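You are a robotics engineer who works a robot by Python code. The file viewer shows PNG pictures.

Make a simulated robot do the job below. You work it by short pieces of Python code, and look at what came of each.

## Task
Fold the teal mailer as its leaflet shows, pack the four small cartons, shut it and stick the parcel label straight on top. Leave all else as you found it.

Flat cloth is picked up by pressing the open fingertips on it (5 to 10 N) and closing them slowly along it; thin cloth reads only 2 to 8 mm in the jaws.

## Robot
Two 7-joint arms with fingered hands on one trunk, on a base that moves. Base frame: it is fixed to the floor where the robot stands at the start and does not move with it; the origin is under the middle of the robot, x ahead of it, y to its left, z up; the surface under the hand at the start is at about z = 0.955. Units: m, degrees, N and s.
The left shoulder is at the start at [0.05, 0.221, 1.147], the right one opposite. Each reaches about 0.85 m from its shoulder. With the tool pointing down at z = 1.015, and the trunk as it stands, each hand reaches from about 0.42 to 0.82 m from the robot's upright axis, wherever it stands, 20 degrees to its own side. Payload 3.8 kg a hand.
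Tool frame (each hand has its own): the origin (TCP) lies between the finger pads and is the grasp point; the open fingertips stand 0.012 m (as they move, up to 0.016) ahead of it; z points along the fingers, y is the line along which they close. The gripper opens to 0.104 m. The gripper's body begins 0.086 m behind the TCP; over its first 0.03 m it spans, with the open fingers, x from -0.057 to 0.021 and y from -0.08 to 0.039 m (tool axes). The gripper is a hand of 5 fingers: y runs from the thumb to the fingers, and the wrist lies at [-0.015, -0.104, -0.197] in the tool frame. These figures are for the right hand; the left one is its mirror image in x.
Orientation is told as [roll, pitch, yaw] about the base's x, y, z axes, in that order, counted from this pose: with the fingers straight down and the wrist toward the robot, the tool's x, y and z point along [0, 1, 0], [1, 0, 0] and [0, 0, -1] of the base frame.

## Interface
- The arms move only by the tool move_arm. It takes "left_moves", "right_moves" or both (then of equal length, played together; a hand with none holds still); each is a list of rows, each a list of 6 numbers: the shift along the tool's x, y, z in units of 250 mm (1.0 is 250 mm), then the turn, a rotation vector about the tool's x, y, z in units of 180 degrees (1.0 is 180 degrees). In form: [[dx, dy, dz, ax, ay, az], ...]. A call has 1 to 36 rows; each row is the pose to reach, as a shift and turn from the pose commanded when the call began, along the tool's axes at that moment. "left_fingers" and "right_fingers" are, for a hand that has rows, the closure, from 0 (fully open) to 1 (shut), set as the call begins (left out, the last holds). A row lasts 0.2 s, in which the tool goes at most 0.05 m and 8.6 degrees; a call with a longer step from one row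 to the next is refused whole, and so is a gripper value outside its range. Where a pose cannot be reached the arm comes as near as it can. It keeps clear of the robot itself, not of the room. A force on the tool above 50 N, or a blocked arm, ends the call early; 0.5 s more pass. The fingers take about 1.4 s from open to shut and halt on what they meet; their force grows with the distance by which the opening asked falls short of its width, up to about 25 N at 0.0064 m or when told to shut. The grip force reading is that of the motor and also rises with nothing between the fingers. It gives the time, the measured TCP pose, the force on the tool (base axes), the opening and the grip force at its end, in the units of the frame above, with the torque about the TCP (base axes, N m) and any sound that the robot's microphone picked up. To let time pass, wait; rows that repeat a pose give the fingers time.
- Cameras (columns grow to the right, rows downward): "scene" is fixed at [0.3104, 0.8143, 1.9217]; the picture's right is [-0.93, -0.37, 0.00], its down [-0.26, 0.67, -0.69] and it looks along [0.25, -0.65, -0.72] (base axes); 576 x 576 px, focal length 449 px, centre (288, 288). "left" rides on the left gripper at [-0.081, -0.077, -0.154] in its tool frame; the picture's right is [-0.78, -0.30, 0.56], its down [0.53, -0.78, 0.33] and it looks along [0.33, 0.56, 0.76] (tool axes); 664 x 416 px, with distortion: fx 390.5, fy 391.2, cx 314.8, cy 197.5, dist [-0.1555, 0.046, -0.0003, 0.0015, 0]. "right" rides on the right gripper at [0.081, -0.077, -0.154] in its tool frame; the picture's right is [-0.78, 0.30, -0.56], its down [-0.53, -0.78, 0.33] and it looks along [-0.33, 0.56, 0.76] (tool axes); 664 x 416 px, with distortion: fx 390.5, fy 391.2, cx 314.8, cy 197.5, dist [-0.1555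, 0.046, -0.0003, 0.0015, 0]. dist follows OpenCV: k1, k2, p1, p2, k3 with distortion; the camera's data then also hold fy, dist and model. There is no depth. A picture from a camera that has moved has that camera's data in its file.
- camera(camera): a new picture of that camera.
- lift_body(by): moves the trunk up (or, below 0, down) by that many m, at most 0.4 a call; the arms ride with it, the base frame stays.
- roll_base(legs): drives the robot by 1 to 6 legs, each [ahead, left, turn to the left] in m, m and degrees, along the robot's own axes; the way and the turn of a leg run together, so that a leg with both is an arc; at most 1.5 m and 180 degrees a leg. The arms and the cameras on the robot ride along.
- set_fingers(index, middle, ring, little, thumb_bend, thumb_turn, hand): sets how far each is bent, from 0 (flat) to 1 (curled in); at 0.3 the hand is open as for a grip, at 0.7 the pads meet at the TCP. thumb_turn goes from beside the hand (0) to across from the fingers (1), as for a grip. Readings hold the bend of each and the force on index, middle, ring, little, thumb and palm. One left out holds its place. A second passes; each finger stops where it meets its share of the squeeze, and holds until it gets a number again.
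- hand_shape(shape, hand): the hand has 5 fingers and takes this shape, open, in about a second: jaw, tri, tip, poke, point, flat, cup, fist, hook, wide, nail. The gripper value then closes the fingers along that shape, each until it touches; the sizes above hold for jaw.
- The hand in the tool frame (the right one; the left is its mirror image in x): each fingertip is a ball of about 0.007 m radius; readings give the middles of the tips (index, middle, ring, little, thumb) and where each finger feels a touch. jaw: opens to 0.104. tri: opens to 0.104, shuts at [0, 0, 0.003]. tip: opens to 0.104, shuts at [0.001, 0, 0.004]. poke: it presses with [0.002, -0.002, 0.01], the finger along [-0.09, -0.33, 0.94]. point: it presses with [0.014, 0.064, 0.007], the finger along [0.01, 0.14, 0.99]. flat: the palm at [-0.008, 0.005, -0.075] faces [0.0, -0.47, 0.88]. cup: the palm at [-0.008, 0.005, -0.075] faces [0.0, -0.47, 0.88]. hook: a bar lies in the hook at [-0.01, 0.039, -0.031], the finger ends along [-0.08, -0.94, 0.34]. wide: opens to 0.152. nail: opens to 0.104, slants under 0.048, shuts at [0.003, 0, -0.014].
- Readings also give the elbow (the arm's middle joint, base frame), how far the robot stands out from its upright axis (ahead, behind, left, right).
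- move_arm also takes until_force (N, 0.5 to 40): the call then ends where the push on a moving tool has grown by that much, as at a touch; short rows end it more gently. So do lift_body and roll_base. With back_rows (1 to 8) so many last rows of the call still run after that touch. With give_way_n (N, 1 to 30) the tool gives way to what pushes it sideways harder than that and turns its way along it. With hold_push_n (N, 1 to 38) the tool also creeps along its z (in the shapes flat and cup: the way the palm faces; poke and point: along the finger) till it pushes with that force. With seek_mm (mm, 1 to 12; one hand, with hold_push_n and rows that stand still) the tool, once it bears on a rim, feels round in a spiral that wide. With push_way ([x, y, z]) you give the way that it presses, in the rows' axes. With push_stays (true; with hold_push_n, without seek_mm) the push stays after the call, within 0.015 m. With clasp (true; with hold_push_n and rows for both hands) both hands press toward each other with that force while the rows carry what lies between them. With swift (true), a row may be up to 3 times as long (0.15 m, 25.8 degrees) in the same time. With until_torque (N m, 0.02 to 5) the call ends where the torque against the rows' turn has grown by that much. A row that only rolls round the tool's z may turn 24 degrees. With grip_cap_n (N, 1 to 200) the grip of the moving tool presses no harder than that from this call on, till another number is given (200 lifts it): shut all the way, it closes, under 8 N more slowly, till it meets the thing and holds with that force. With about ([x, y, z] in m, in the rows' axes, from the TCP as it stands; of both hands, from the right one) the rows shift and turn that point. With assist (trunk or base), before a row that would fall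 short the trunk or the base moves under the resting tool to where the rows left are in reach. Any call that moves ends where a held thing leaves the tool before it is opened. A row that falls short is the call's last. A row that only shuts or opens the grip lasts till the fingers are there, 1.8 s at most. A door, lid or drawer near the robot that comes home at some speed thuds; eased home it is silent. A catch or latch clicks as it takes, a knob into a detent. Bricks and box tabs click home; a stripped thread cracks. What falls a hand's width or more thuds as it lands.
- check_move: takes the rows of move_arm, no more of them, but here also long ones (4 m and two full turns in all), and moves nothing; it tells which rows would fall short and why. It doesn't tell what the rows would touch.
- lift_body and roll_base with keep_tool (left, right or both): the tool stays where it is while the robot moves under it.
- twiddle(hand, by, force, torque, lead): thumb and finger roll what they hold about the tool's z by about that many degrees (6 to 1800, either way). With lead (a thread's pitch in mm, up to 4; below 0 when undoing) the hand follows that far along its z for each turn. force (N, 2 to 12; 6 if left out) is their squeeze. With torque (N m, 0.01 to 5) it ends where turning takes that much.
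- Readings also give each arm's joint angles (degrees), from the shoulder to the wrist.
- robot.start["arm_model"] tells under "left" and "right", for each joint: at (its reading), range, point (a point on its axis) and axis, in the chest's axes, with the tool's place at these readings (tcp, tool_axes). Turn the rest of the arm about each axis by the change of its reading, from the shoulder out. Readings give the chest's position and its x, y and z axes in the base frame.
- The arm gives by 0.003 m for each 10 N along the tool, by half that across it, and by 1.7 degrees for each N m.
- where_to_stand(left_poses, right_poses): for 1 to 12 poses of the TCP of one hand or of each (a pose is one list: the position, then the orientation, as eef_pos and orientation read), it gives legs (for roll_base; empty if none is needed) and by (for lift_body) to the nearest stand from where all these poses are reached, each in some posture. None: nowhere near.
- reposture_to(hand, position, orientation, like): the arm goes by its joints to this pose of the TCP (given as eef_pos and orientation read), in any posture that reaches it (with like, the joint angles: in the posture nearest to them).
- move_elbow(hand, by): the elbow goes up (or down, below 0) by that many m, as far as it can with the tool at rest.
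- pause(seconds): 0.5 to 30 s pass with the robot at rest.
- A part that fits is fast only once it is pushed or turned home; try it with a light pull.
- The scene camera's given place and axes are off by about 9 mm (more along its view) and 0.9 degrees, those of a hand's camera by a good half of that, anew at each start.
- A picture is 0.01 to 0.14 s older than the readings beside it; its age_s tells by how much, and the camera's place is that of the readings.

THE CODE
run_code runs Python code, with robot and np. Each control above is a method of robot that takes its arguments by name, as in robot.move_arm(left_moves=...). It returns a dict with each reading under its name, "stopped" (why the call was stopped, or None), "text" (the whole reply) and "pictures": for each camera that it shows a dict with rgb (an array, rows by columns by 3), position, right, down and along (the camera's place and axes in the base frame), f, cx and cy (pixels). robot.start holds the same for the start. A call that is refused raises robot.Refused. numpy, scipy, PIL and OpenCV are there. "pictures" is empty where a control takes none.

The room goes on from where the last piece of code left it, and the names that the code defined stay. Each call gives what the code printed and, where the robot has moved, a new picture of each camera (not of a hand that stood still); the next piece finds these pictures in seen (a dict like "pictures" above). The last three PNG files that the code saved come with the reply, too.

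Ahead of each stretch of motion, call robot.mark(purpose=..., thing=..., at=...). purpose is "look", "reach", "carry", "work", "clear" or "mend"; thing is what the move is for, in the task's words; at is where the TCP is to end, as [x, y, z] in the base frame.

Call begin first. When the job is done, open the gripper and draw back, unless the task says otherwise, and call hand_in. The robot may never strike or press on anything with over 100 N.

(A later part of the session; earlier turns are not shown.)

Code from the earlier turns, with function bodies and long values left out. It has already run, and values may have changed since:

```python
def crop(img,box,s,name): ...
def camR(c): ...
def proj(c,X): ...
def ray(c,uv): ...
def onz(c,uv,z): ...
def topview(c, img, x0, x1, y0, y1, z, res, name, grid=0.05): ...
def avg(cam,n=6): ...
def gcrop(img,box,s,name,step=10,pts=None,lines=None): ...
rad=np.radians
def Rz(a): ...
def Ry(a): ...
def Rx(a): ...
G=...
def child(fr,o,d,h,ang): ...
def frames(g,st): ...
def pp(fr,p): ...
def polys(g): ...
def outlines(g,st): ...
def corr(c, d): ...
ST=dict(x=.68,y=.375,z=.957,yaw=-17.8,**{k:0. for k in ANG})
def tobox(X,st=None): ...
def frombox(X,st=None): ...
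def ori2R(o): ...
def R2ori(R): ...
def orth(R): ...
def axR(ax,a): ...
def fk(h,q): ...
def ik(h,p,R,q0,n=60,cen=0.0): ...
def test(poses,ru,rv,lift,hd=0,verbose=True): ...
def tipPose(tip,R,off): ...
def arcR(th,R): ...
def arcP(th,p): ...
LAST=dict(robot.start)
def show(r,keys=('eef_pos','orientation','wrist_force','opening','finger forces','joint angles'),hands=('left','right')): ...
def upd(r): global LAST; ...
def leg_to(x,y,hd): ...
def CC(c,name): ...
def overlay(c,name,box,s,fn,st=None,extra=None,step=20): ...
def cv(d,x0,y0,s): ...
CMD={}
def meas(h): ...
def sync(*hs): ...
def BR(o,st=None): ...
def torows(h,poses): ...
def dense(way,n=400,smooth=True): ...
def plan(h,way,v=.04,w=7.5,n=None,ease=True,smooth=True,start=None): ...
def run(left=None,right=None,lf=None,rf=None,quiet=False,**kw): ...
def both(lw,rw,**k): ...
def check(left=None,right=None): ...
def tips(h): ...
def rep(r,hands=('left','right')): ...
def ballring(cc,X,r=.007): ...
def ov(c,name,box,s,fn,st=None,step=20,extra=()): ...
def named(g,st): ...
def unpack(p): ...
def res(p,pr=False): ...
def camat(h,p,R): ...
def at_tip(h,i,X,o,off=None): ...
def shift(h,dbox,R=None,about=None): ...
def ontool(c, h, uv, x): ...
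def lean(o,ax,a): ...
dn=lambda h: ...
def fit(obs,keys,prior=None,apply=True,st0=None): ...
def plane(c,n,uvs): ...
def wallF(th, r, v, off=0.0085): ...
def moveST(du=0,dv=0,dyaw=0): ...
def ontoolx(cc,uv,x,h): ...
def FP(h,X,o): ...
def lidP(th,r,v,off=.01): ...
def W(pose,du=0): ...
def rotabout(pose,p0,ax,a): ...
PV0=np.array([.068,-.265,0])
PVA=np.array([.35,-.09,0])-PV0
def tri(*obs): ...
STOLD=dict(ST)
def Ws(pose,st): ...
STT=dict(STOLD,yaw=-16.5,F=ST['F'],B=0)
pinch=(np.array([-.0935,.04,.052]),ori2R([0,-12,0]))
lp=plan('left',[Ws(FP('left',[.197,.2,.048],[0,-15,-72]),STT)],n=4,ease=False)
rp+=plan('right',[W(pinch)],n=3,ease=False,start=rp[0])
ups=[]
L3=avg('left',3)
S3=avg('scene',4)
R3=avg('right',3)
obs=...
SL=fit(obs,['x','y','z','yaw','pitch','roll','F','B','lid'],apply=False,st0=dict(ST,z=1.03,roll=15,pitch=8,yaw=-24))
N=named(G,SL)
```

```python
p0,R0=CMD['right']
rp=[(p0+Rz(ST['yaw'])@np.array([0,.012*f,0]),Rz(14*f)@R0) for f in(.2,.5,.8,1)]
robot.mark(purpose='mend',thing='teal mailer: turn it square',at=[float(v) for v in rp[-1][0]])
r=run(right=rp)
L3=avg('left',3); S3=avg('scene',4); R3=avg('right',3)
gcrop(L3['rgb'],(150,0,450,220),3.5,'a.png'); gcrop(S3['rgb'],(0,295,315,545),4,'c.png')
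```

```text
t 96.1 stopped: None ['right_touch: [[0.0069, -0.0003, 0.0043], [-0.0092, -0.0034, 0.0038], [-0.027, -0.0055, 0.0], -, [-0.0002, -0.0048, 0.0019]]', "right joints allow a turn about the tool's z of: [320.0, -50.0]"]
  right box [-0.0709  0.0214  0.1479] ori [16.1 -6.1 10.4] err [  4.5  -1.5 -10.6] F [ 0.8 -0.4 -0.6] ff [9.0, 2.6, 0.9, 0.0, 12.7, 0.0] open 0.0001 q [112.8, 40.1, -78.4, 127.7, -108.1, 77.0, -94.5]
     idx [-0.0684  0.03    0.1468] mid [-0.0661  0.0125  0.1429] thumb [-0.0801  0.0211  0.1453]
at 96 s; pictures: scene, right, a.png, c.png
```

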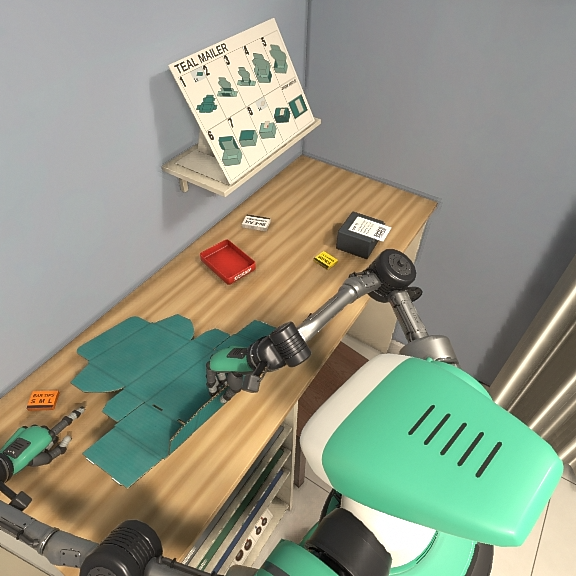

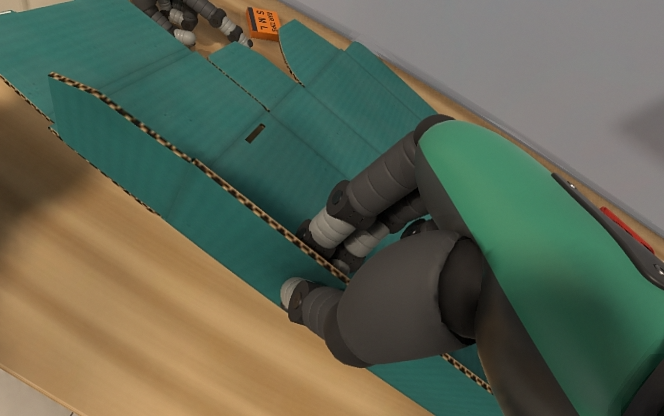

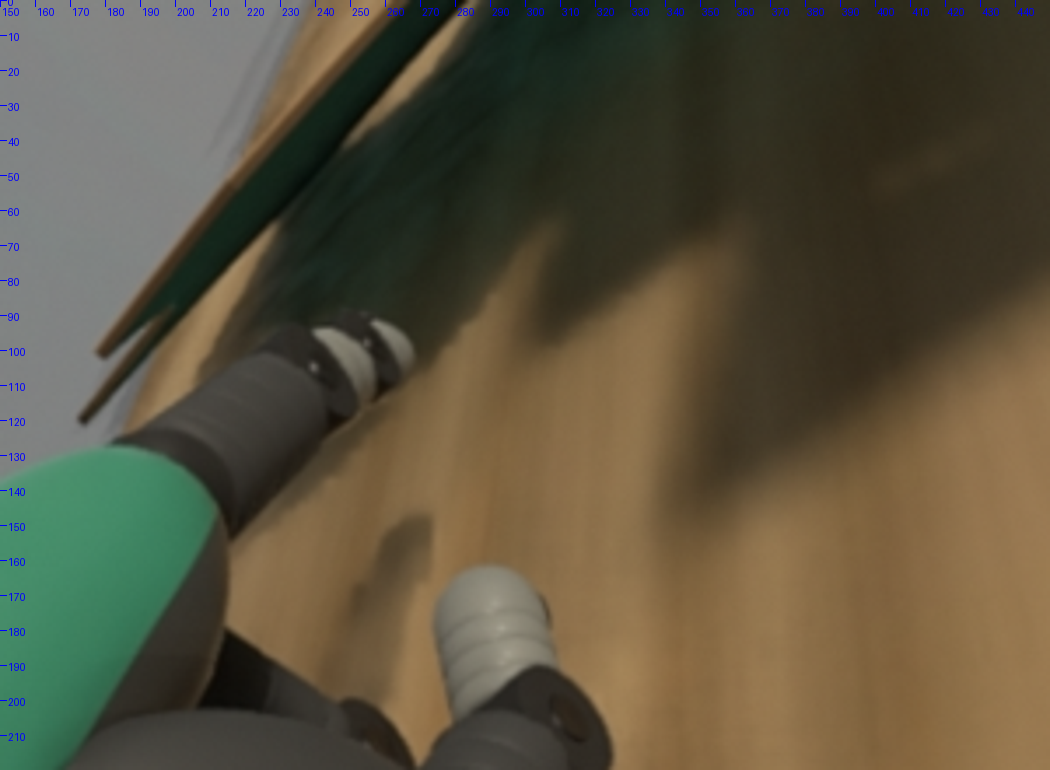

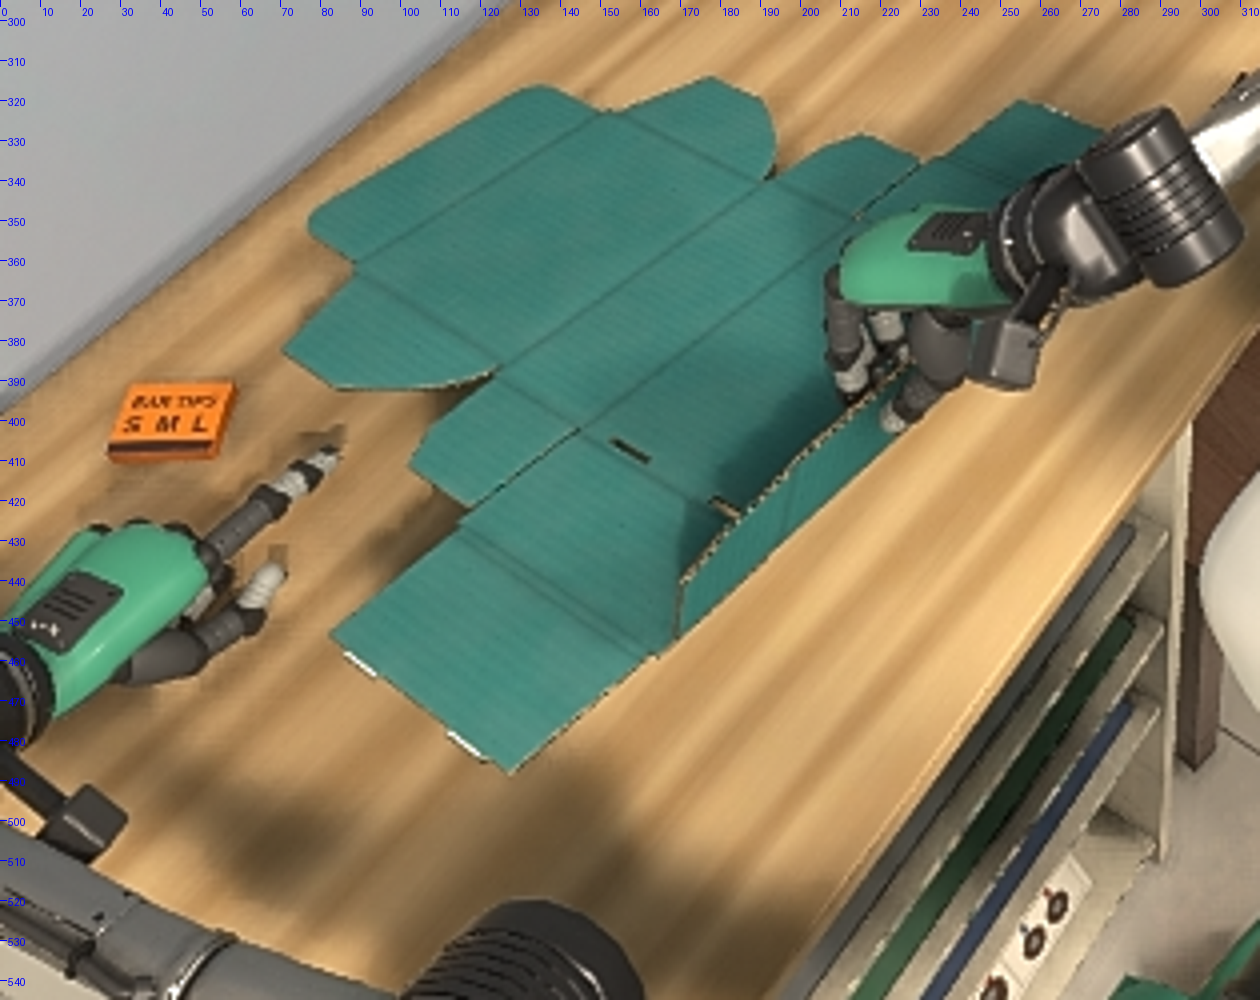

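```python
obs=[('scene',S3,cv(dict(d1L=(282,349),d2L=(338,388),e1BL=(409,464),innBL=(330,634),innFL=(511,774),slotBL=(630,451),d1R=(711,75),innBR=(1022,99),e1BR=(864,134),lid0L=(498,368)),0,295,4)),
('left',L3,cv(dict(d1L=(99,353),d2L=(228,183)),150,0,3.5)),('right',R3,dict(slotBL=(256,133),e1BL=(236,41),d1L=(295,19),topFL=(195,159),e1FL=(50,73)))]
SL=fit(obs,['x','y','z','yaw','pitch','roll','F','B','lid'],apply=False,st0=dict(SL,yaw=-12))
N=named(G,SL)
for k in('d1L','d2L','lid0L','lid1L','e1BL','innBL','innFL','innBR','innFR','baseFL','baseFR','baseBR'): print(k,tobox(N[k]).round(3))
sync()
Rb=Rz(SL['yaw'])@Ry(SL['pitch'])@Rx(SL['roll']); ob=np.array([SL['x'],SL['y'],SL['z']])
rel=(Rb.T@(CMD['right'][0]-ob),Rb.T@CMD['right'][1]); print(rel[0].round(4),R2ori(rel[1]).round(1))
```

```text
fit rms 0.73 {'x': '0.6641+-0.0006', 'y': '0.3849+-0.0005', 'z': '1.0365+-0.0009', 'yaw': '-12.1+-0.2', 'pitch': '11.8+-0.7', 'roll': '11.8+-0.2', 'F': '70.2+-1.6', 'B': '1.4+-1.7', 'lid': '1.8+-1.8'}
d1L [0.259 0.178 0.067]
d2L [0.209 0.175 0.074]
lid0L [0.149 0.107 0.071]
lid1L [0.29  0.116 0.049]
e1BL [0.128 0.182 0.089]
innBL [0.064 0.263 0.118]
innFL [-0.069  0.253  0.146]
innBR [ 0.082 -0.256  0.012]
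innFR [-0.051 -0.266  0.04 ]
baseFL [-0.07   0.101  0.116]
baseFR [-0.062 -0.115  0.072]
baseBR [ 0.082 -0.104  0.042]
[-0.0876  0.0388  0.045 ] [  2.6 -16.1   9.8]
at 96 s; pictures: none, as the robot has not moved
```

```python
hinge=frombox([-.074,.006,0]); ST['yaw']=-14.0
o=hinge+Rz(ST['yaw'])@[.074,0,0]; ST['x'],ST['y']=float(o[0]),float(o[1])
fin=(frombox(rel[0]+[0,0,.001]),Rz(ST['yaw'])@rel[1])
depth=lambda p:.094*np.sin(rad(p))+.015*np.cos(rad(p))
lw=[W(FP('left',[.203,.165,.048],[0,-16,-74])),W(FP('left',[.215,.128,.048],[0,-16,-74]))]
lp=plan('left',lw,v=.03)
n=7; rp2=plan('right',[fin],n=n)
lp2=plan('left',[W(FP('left',[.215-.002*f,.128-.012*f,depth(16+26*f)+.008+.004*f],[0,-16-26*f,-74])) for f in(.25,.5,.75,1)],n=5,start=lp[-1])
t=check(lp+lp2,[CMD['right']]*len(lp)+rp2)
Rc=orth(np.array(LAST['chest axes']).T); pc=np.array(LAST['chest position'])
q,ep,er,pts=ik('left',Rc.T@(lp2[-1][0]-pc),Rc.T@lp2[-1][1],LAST['left_joint angles']); print(q.round(),tobox(pts@Rc.T+pc)[[3,5]].round(3))
```

```text
check: every row is in reach
left fingertips at the last pose, as now bent (base frame): [[0.896, 0.459, 1.04], [0.915, 0.558, 0.995], [0.929, 0.565, 0.997], [0.941, 0.568, 1.0], [0.888, 0.509, 0.998]]
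right fingertips at the last pose, as now bent (base frame): [[0.591, 0.464, 1.003], [0.588, 0.446, 1.003], [0.584, 0.429, 1.005], [0.582, 0.414, 1.016], [0.577, 0.459, 1.001]]
[ 74.  22. -19.  24. 105. -83. -89.] [[-0.156  0.314  0.106]
 [ 0.165  0.378  0.076]]
at 96 s; pictures: scene
```

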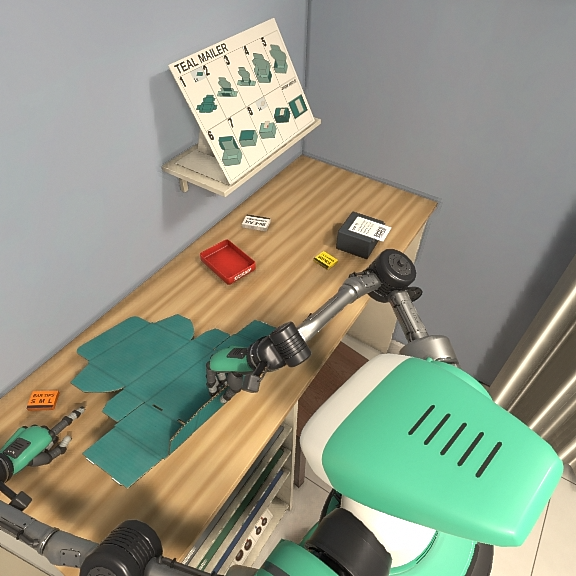

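```python
robot.mark(purpose='mend',thing='teal mailer: level finger under the lid, set the blank down',at=[float(v) for v in lp2[-1][0]])
r=run(lp+lp2,[CMD['right']]*len(lp)+rp2); print(r['left_finger forces'])
L3=avg('left',3); S3=avg('scene',4); R3=avg('right',3)
o=frombox(Ry(-17)@[.074,0,0]+[-.074,0,0]); SL=dict(ST,x=o[0],y=o[1],z=o[2],pitch=-17,F=87)
ov(L3,'left',(80,0,664,330),2,'a.png',SL); ov(R3,'right',(0,0,550,416),2,'b.png',SL); ov(S3,'scene',(0,265,315,545),4,'c.png',SL)
```

```text
t 98.6 stopped: None ['left_touch: [[-0.0143, 0.0577, -0.0609], -, -, -, -]', 'right_touch: [[0.007, -0.0001, 0.0059], [-0.0098, -0.0022, 0.004], [-0.0268, -0.0064, 0.0005], -, [-0.0002, -0.005, 0.002]]', "left joints allow a turn about the tool's z of: [0.0, -180.0]", "right joints allow a turn about the tool's z of: [280.0, -60.0]"]
  left box [ 0.21    0.1729 -0.0007] ori [ -0.2 -42.1 -73.8] err [ 1.2  0.3 -0.4] F [-0.7 -0.1 -0.8] ff [0.5, 0.0, 0.1, 0.1, 0.0, 0.1] open 0.0477 q [75.1, 21.4, -19.8, 22.8, 105.6, -83.1, -89.5]
     idx [0.2136 0.1163 0.0761] mid [0.2075 0.2178 0.0365] thumb [0.1944 0.1636 0.0398]
  right box [-0.089   0.0408  0.0482] ori [  2.7 -16.2  10.1] err [-1.4  2.1  2.2] F [-0.1  0.8  0.9] ff [9.2, 2.9, 1.3, 0.0, 12.9, 0.0] open 0.0001 q [110.5, 27.1, -95.4, 135.3, -135.3, 86.5, -79.9]
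     idx [-0.0857  0.049   0.0461] mid [-0.0839  0.031   0.0461] thumb [-0.0975  0.0406  0.0425]
[0.5, 0.0, 0.1, 0.1, 0.0, 0.1]
at 99 s; pictures: scene, right, left, a.png, b.png, c.png
```

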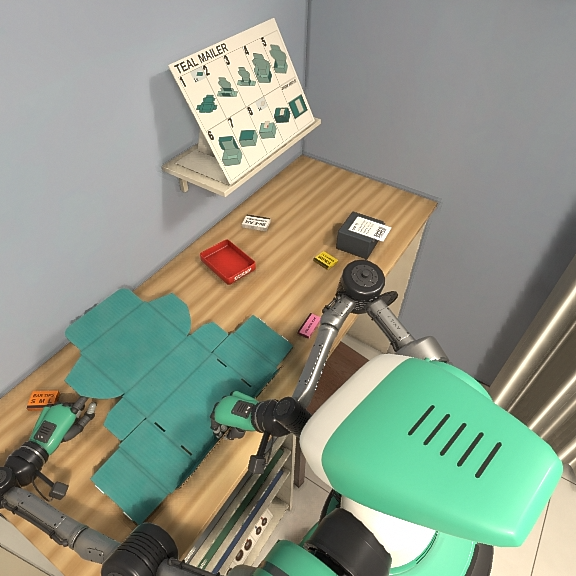

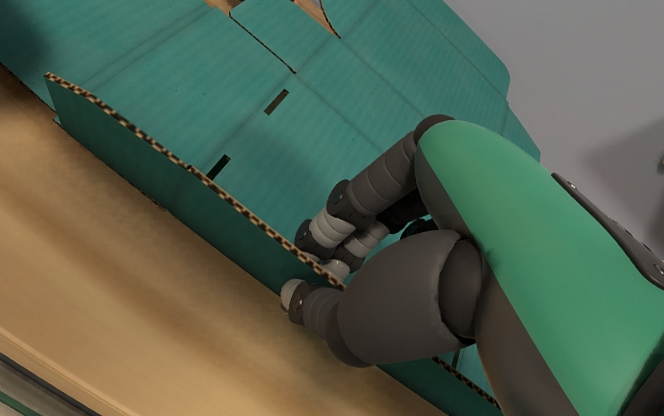

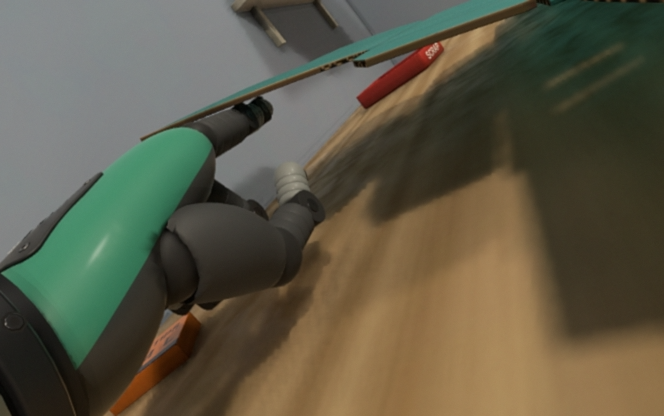

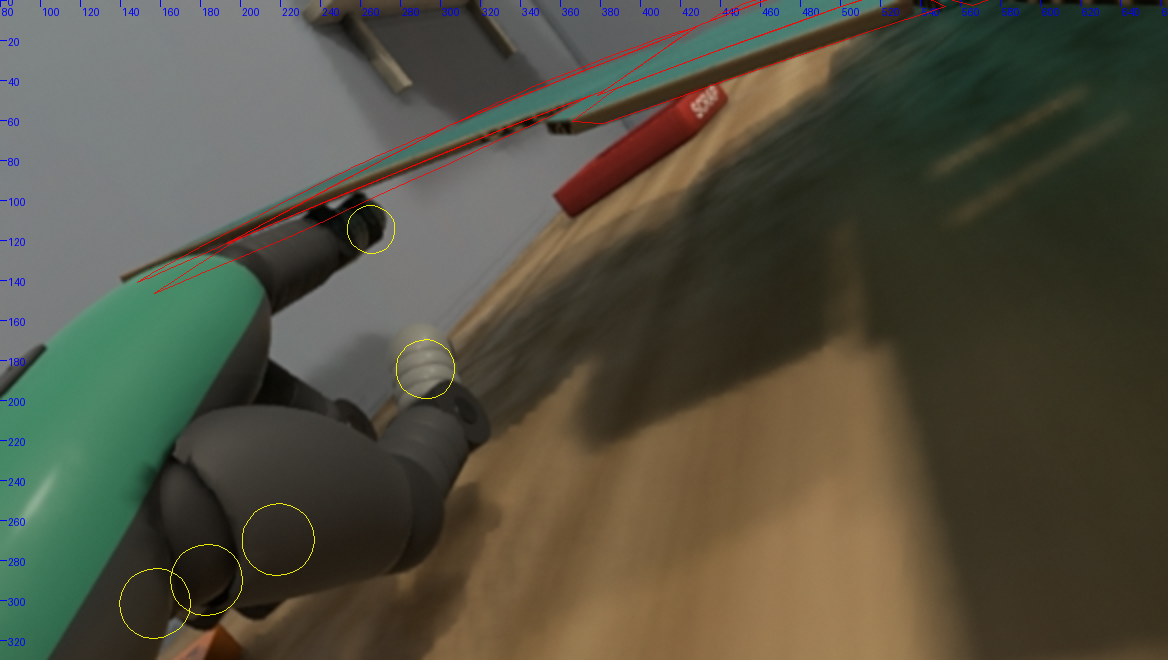

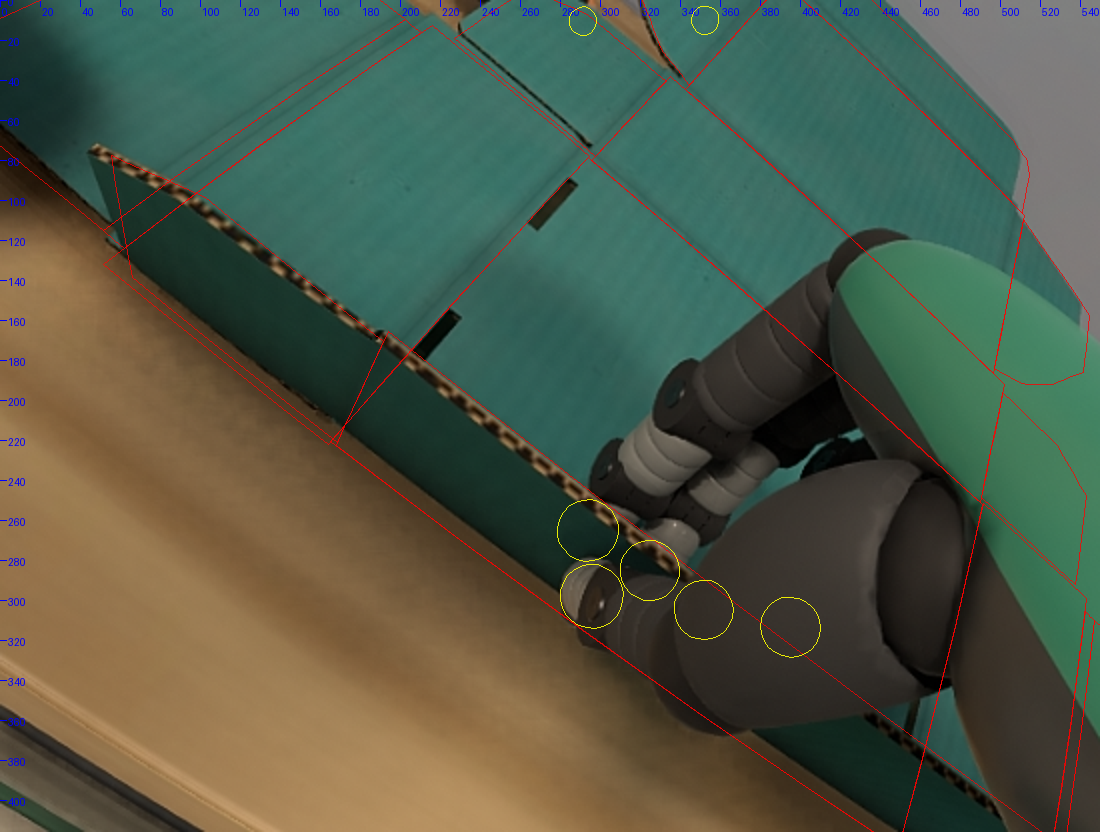

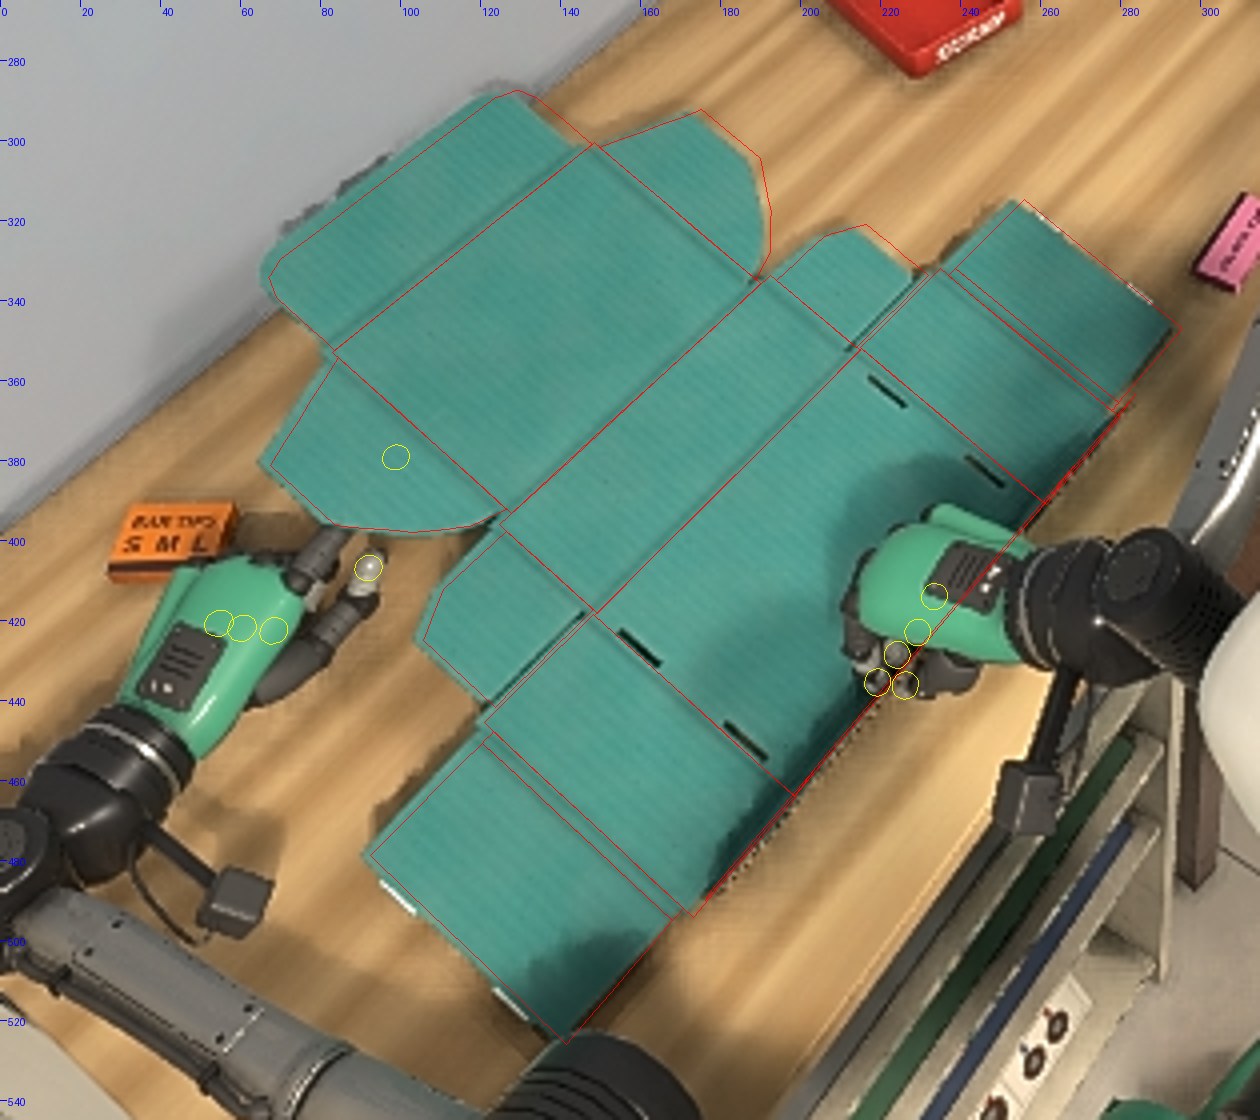

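```python
sync('right')
way=[W((np.array([-.087,.041,.046]),ori2R([2,-13,7]))),W((np.array([-.084,.042,.042]),ori2R([1,-8,4]))),W((np.array([-.081,.043,.037]),ori2R([0,-3,1]))),W((np.array([-.078,.044,.031]),ori2R([0,0,0]))),W((np.array([-.076,.044,.024]),ori2R([0,2,0]))),W((np.array([-.076,.044,.017]),ori2R([0,2,0]))),W((np.array([-.076,.044,.011]),ori2R([0,2,0]))),W((np.array([-.076,.044,.007]),ori2R([0,2,0])))]
robot.mark(purpose='work',thing='teal mailer: hold its floor down',at=[float(v) for v in way[-1][0]])
r=run(right=way,rf=0.0,grip_cap_n=200)
r=run(right=[CMD['right']]*3,hold_push_n=18,push_way=dn('right'),push_stays=True); print(r['left_finger forces'],r['left_wrist_force'],tobox(tips('left'))[0],r['left_fingertips'][0])
L3=avg('left',3); S3=avg('scene',4); R3=avg('right',3); ST['B']=35; ST['F']=71
ov(L3,'left',(80,0,664,330),2,'a.png'); ov(R3,'right',(0,0,550,416),2,'b.png'); ov(S3,'scene',(0,265,315,545),4,'c.png')
```

```text
t 100.7 stopped: None ['left_touch: [[-0.0214, 0.1021, -0.0352], -, -, -, -]', 'right_touch: [-, [-0.009, 0.0517, 0.0109], -, -, -]', "right joints allow a turn about the tool's z of: [320.0, -60.0]"]
  right box [-0.0785  0.0439  0.0147] ori [ 0.1  0.5 -0.1] err [-2.5 -0.1  7.7] F [-10.3   0.2  21. ] ff [0.0, 21.8, 0.0, 0.0, 0.0, 0.0] open 0.0968 q [107.0, 20.2, -93.1, 120.0, -118.8, 90.3, -82.4]
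     idx [-0.0148  0.0491  0.0143] mid [-0.0282  0.0322  0.0106] thumb [-0.137   0.0439  0.0131]
t 101.8 stopped: None ['left_mean force: [1.55, 0.21, -2.17]', 'left_touch: [[-0.0233, 0.1004, -0.0329], -, -, -, -]', 'right_mean force: [-4.3, 0.62, 13.94]', 'right_still pressing with: 18', 'right_touch: [[0.0056, 0.0592, 0.0094], [-0.01, 0.0718, 0.0098], -, -, -]', "right joints allow a turn about the tool's z of: [320.0, -60.0]"]
  right box [-0.0735  0.0435  0.0106] ori [ 0.   0.3 -0.3] err [0. 0. 0.] F [-0.  -1.6 12.4] ff [0.8, 12.4, 0.1, 0.0, 0.0, 0.0] open 0.097 q [106.6, 20.1, -93.9, 119.9, -119.8, 90.0, -82.1]
     idx [-0.0144  0.0493  0.0078] mid [-0.0055  0.0323  0.0071] thumb [-0.1343  0.0441  0.0084]
[2.6, 0.0, 0.0, 0.0, 0.1, 0.0] [2.7, 0.6, -0.8] [0.20759003 0.11603466 0.08693776] [-0.0178, 0.0973, -0.0268]
at 103 s; pictures: scene, right, left, a.png, b.png, c.png
```

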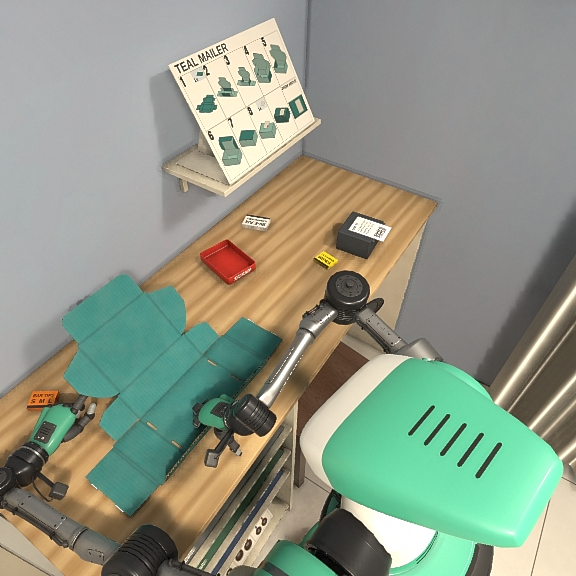

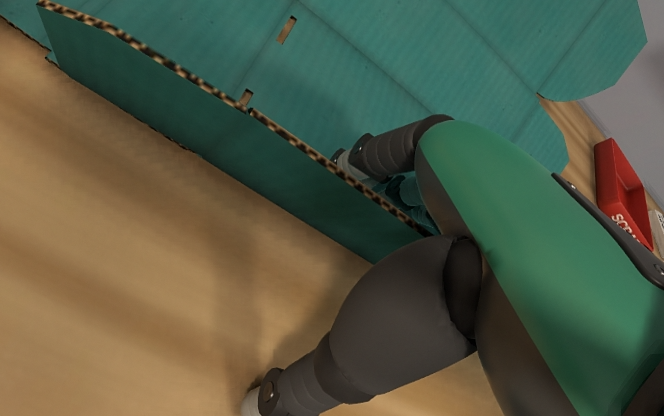

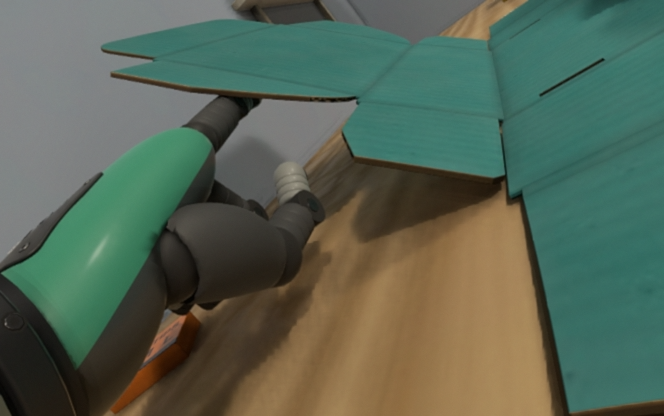

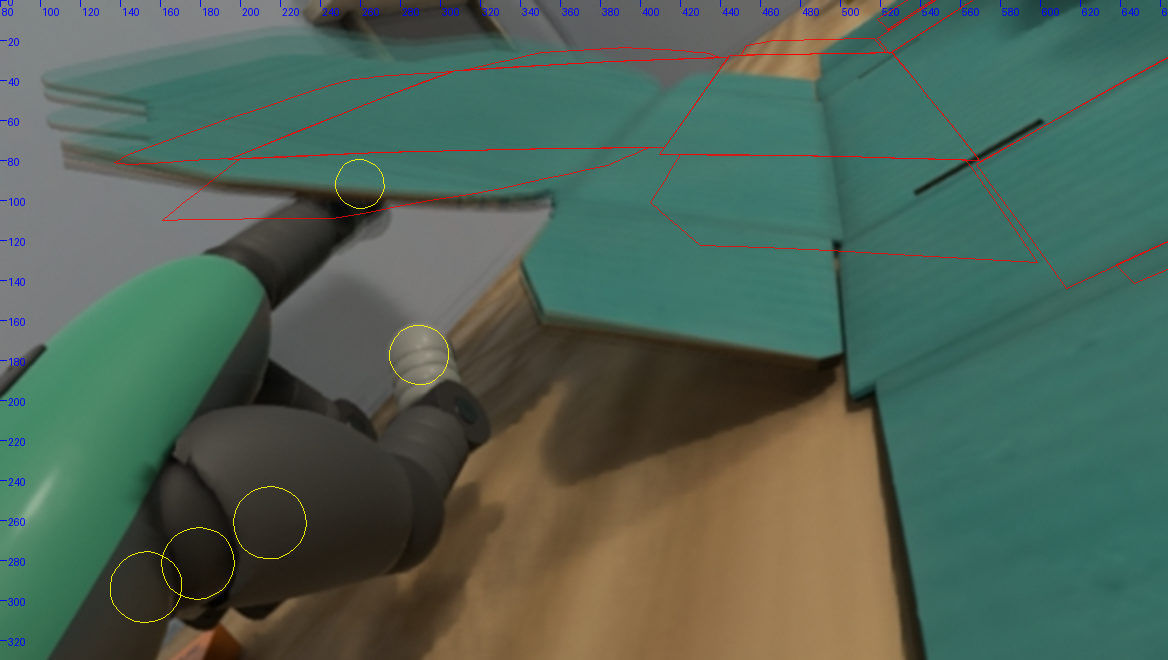

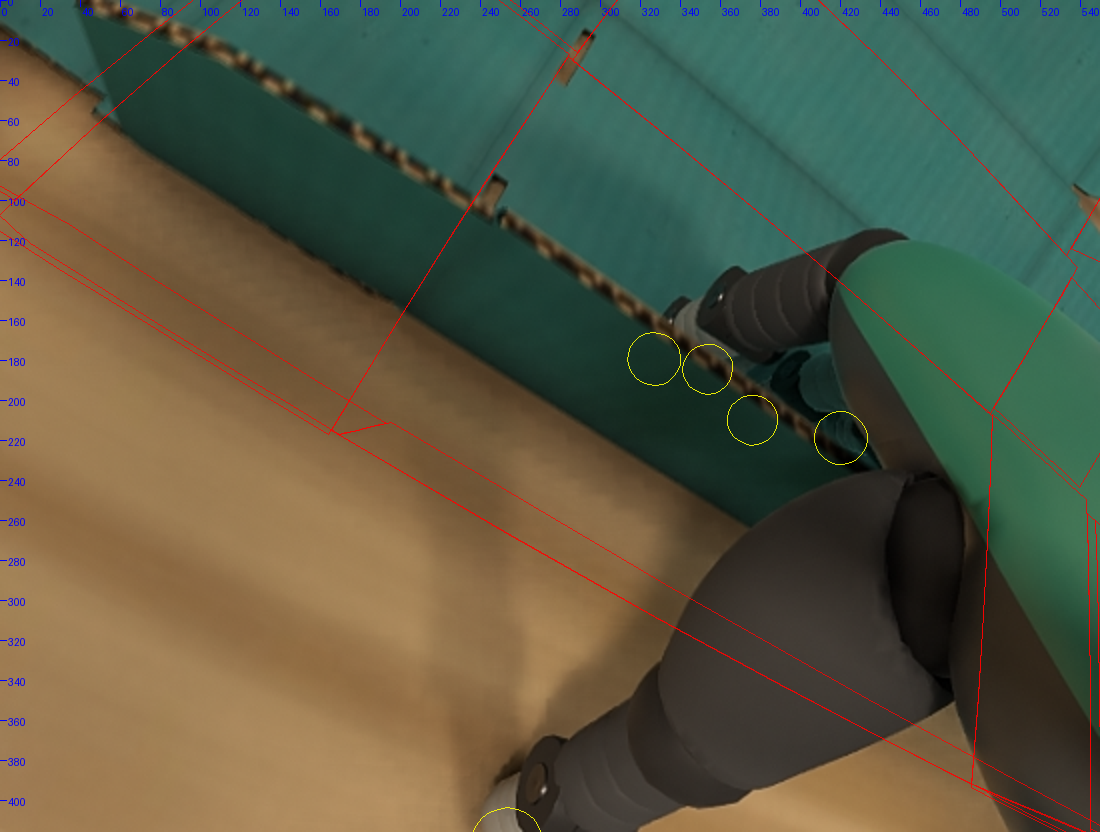

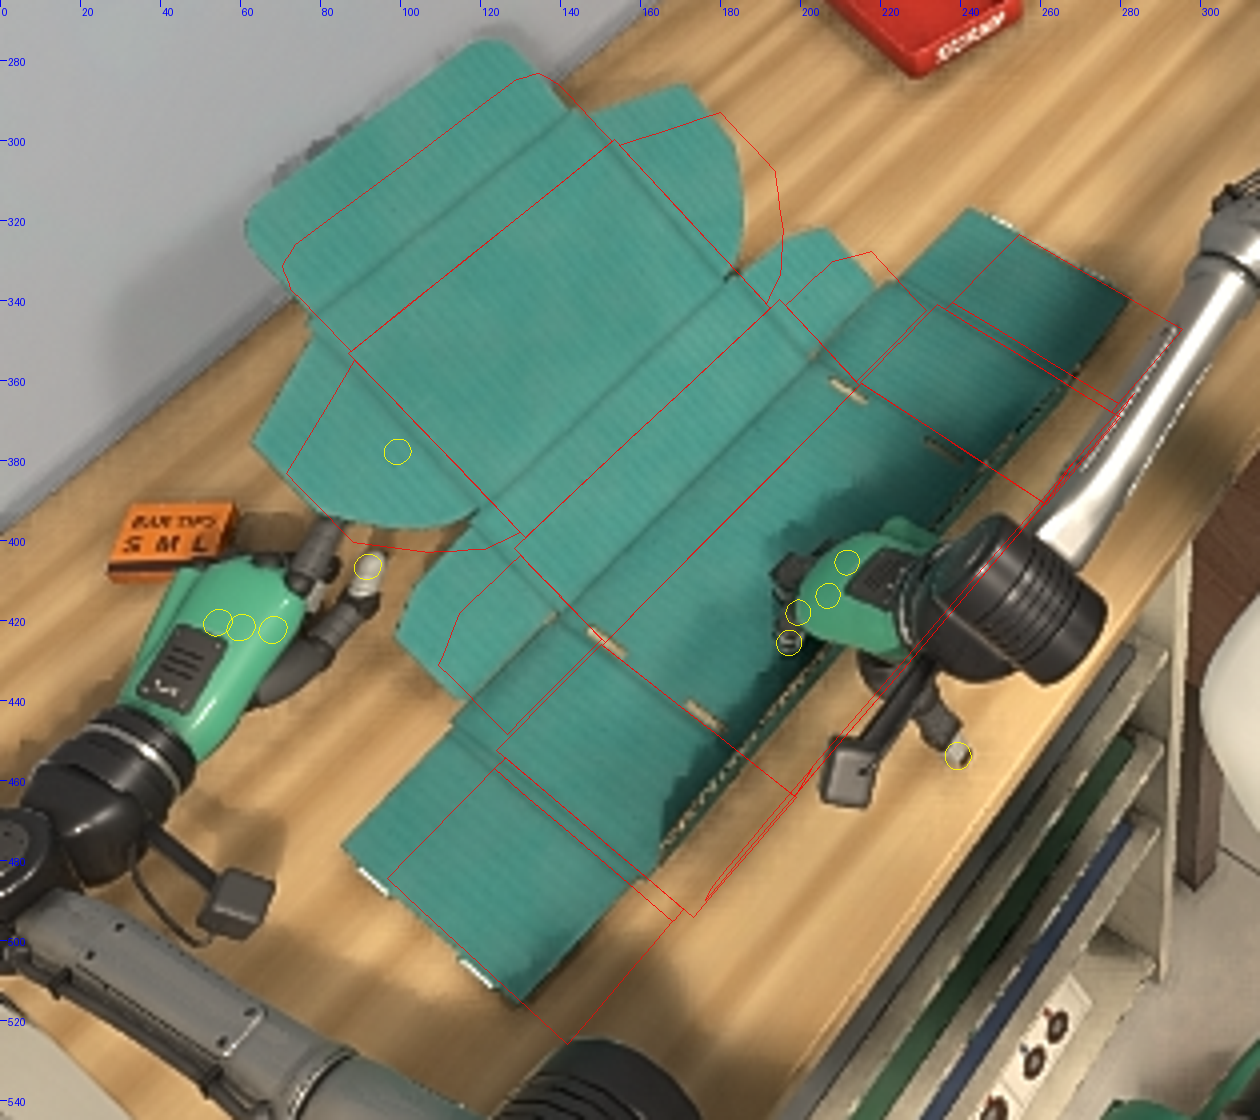

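```python
r=upd(robot.pause(seconds=.5)); rep(r); print(r['right_fingertips'])
L3=avg('left',3); S3=avg('scene',4); R3=avg('right',3); moveST(.03,.003); 
ov(L3,'left',(80,0,664,416),2,'a.png'); ov(R3,'right',(0,0,664,416),2,'b.png'); ov(S3,'scene',(0,265,315,545),4,'c.png')
```

```text
t 105.3 stopped: None ['left_mean force: [1.63, 0.08, -0.76]', 'left_touch: [[-0.019, 0.104, -0.0398], -, -, -, -]', 'right_mean force: [4.22, -1.87, 19.53]', 'right_still pressing with: 18', 'right_touch: [-, [-0.0105, 0.0611, 0.0128], -, -, -]']
  left box [0.2092 0.1731 0.0018] ori [ -0.5 -41.9 -73.3] err [0.3 0.5 2.1] F [ 1.7  0.5 -1.4] ff [2.0, 0.0, 0.0, 0.0, 0.0, 0.0] open 0.057 q [74.6, 21.6, -19.7, 23.7, 105.6, -82.9, -88.8]
     idx [0.2116 0.1173 0.0954] mid [0.2066 0.2179 0.0391] thumb [0.1938 0.1636 0.0423]
  right box [-0.0691  0.0435  0.0121] ori [ 0.  -0.6 -0.3] err [4.4 0.1 1.5] F [ 5.4 -0.3 18.8] ff [0.0, 18.8, 0.0, 0.0, 0.0, 0.1] open 0.097 q [106.8, 20.2, -93.9, 119.7, -120.5, 89.9, -82.2]
     idx [-0.0112  0.0493  0.0096] mid [-0.0117  0.0322  0.0088] thumb [-0.1298  0.0442  0.009 ]
[[0.0061, 0.0578, 0.0031], [-0.011, 0.0574, 0.0039], [-0.0277, 0.0601, 0.0003], [-0.0433, 0.0566, -0.019], [0.0003, -0.0608, 0.0025]]
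at 106 s; pictures: scene, a.png, b.png, c.png
```

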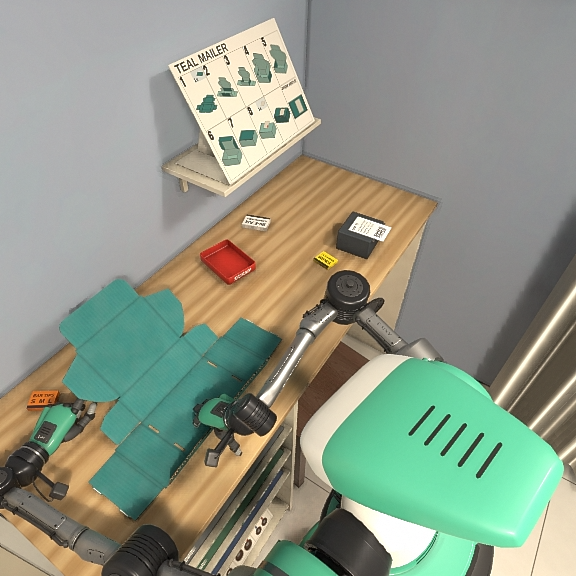

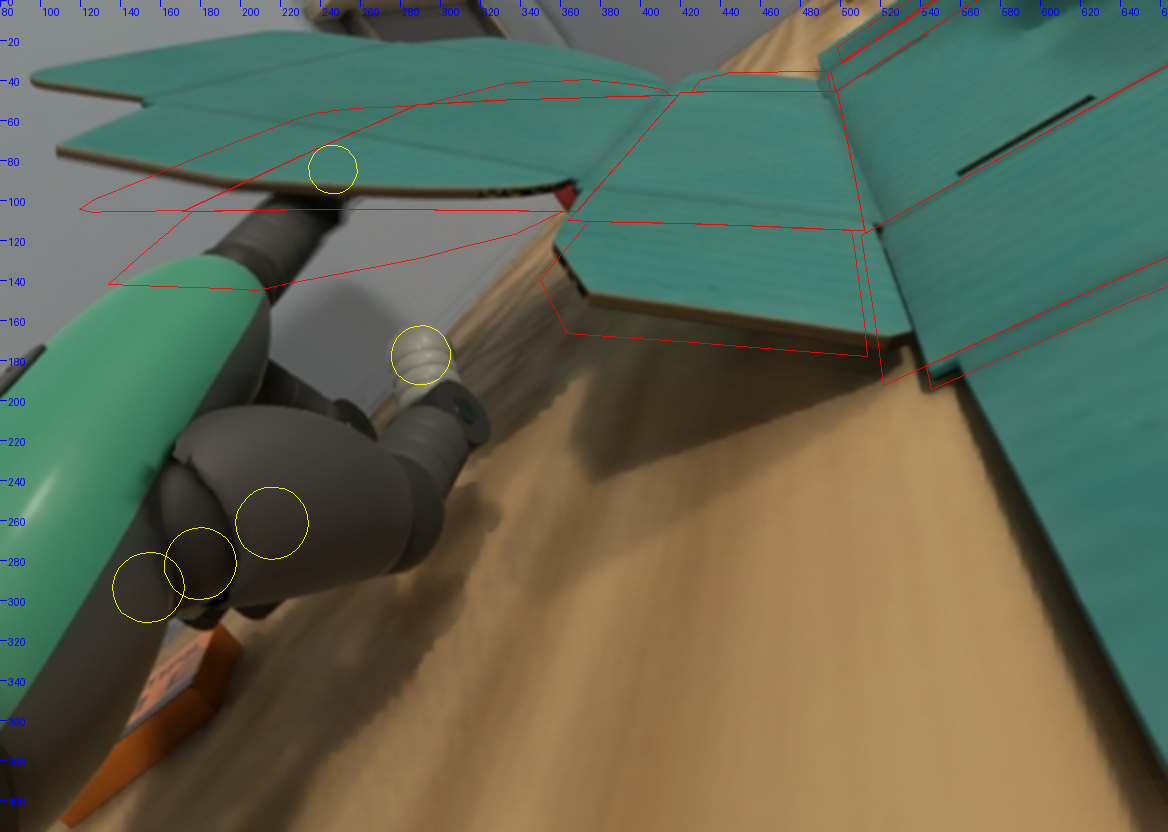

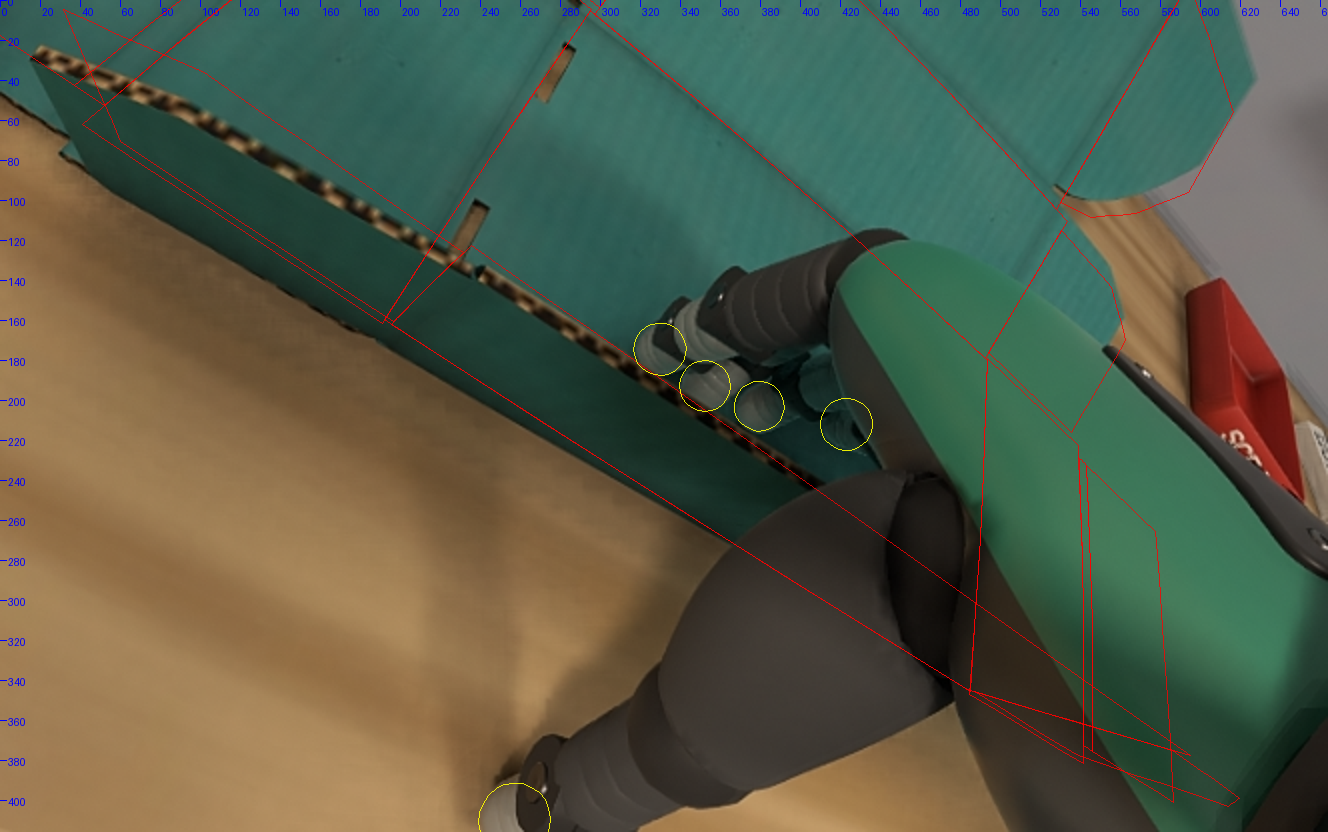

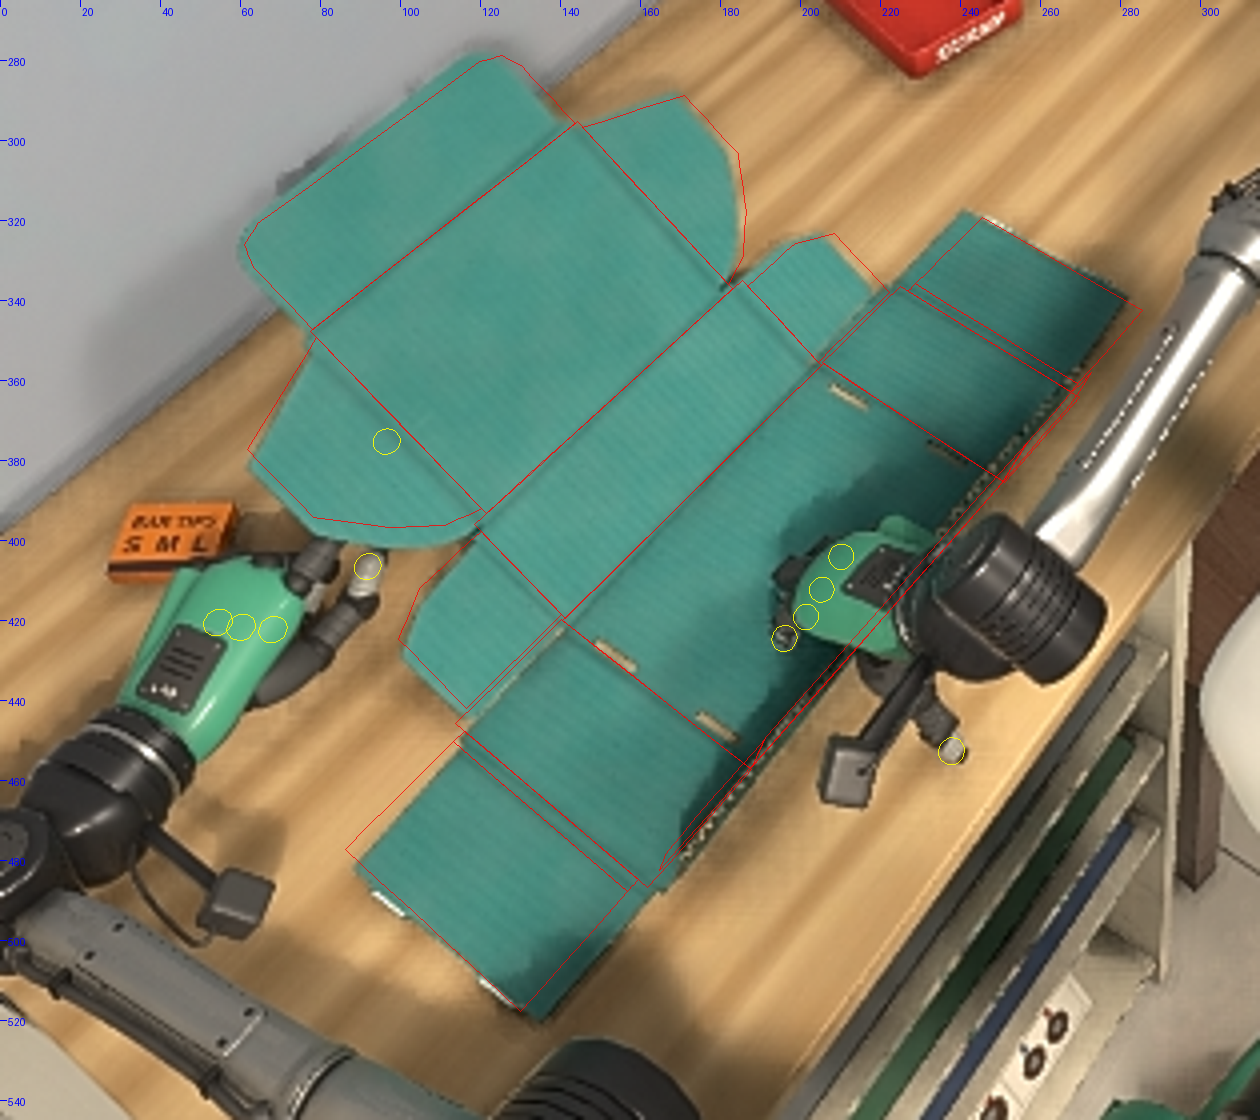

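```python
obs=[('scene',S3,cv(dict(d1L=(249,465),d2L=(313,535),e1BL=(402,657),innBL=(354,867),innFL=(541,1019),slotBL=(615,656),slotFL=(718,726),slotBR=(849,396),d1R=(676,92),innBR=(966,210),innFR=(1129,296),e1BR=(826,233)),0,265,4)),
('left',L3,cv(dict(d1L=(56,146),e1BL=(589,291),e2BL=(555,243),slotBL=(1026,135),lid1L=(146,102)),80,0,2)),('right',R3,cv(dict(slotBL=(556,73),topFL=(482,268),e1FL=(40,48),lid0R=(1054,186),d1R=(1257,78)),0,0,2))]
fit(obs,['x','y','yaw','F','B','lid','dL'])
rep(r); print(LAST['left_fingertips'][0],LAST['left_bend'])
```

```text
fit rms 1.14 {'x': '0.6916+-0.0003', 'y': '0.3940+-0.0003', 'yaw': '-11.3+-0.1', 'F': '72.1+-0.4', 'B': '41.3+-0.5', 'lid': '4.3+-0.9', 'dL': '5.7+-1.1'}
t 105.3 stopped: None ['left_mean force: [1.63, 0.08, -0.76]', 'left_touch: [[-0.019, 0.104, -0.0398], -, -, -, -]', 'right_mean force: [4.22, -1.87, 19.53]', 'right_still pressing with: 18', 'right_touch: [-, [-0.0105, 0.0611, 0.0128], -, -, -]']
  left box [0.1867 0.1598 0.0018] ori [ -0.5 -41.9 -76. ] err [0.3 0.5 2.1] F [ 1.7  0.4 -1.4] ff [2.0, 0.0, 0.0, 0.0, 0.0, 0.0] open 0.057 q [74.6, 21.6, -19.7, 23.7, 105.6, -82.9, -88.8]
     idx [0.1865 0.104  0.0954] mid [0.1863 0.2047 0.0391] thumb [0.1709 0.1511 0.0423]
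  right box [-0.0974  0.0437  0.0121] ori [-0.  -0.6 -3. ] err [ 4.4 -0.1  1.5] F [ 5.4 -0.6 18.8] ff [0.0, 18.8, 0.0, 0.0, 0.0, 0.1] open 0.097 q [106.8, 20.2, -93.9, 119.7, -120.5, 89.9, -82.2]
     idx [-0.0393  0.0467  0.0096] mid [-0.0406  0.0296  0.0088] thumb [-0.158   0.0472  0.009 ]
[-0.014, 0.1028, -0.0334] [0.0, 1.0, 1.0, 1.0, 1.0, 0.87]
at 106 s; pictures: none, as the robot has not moved
```

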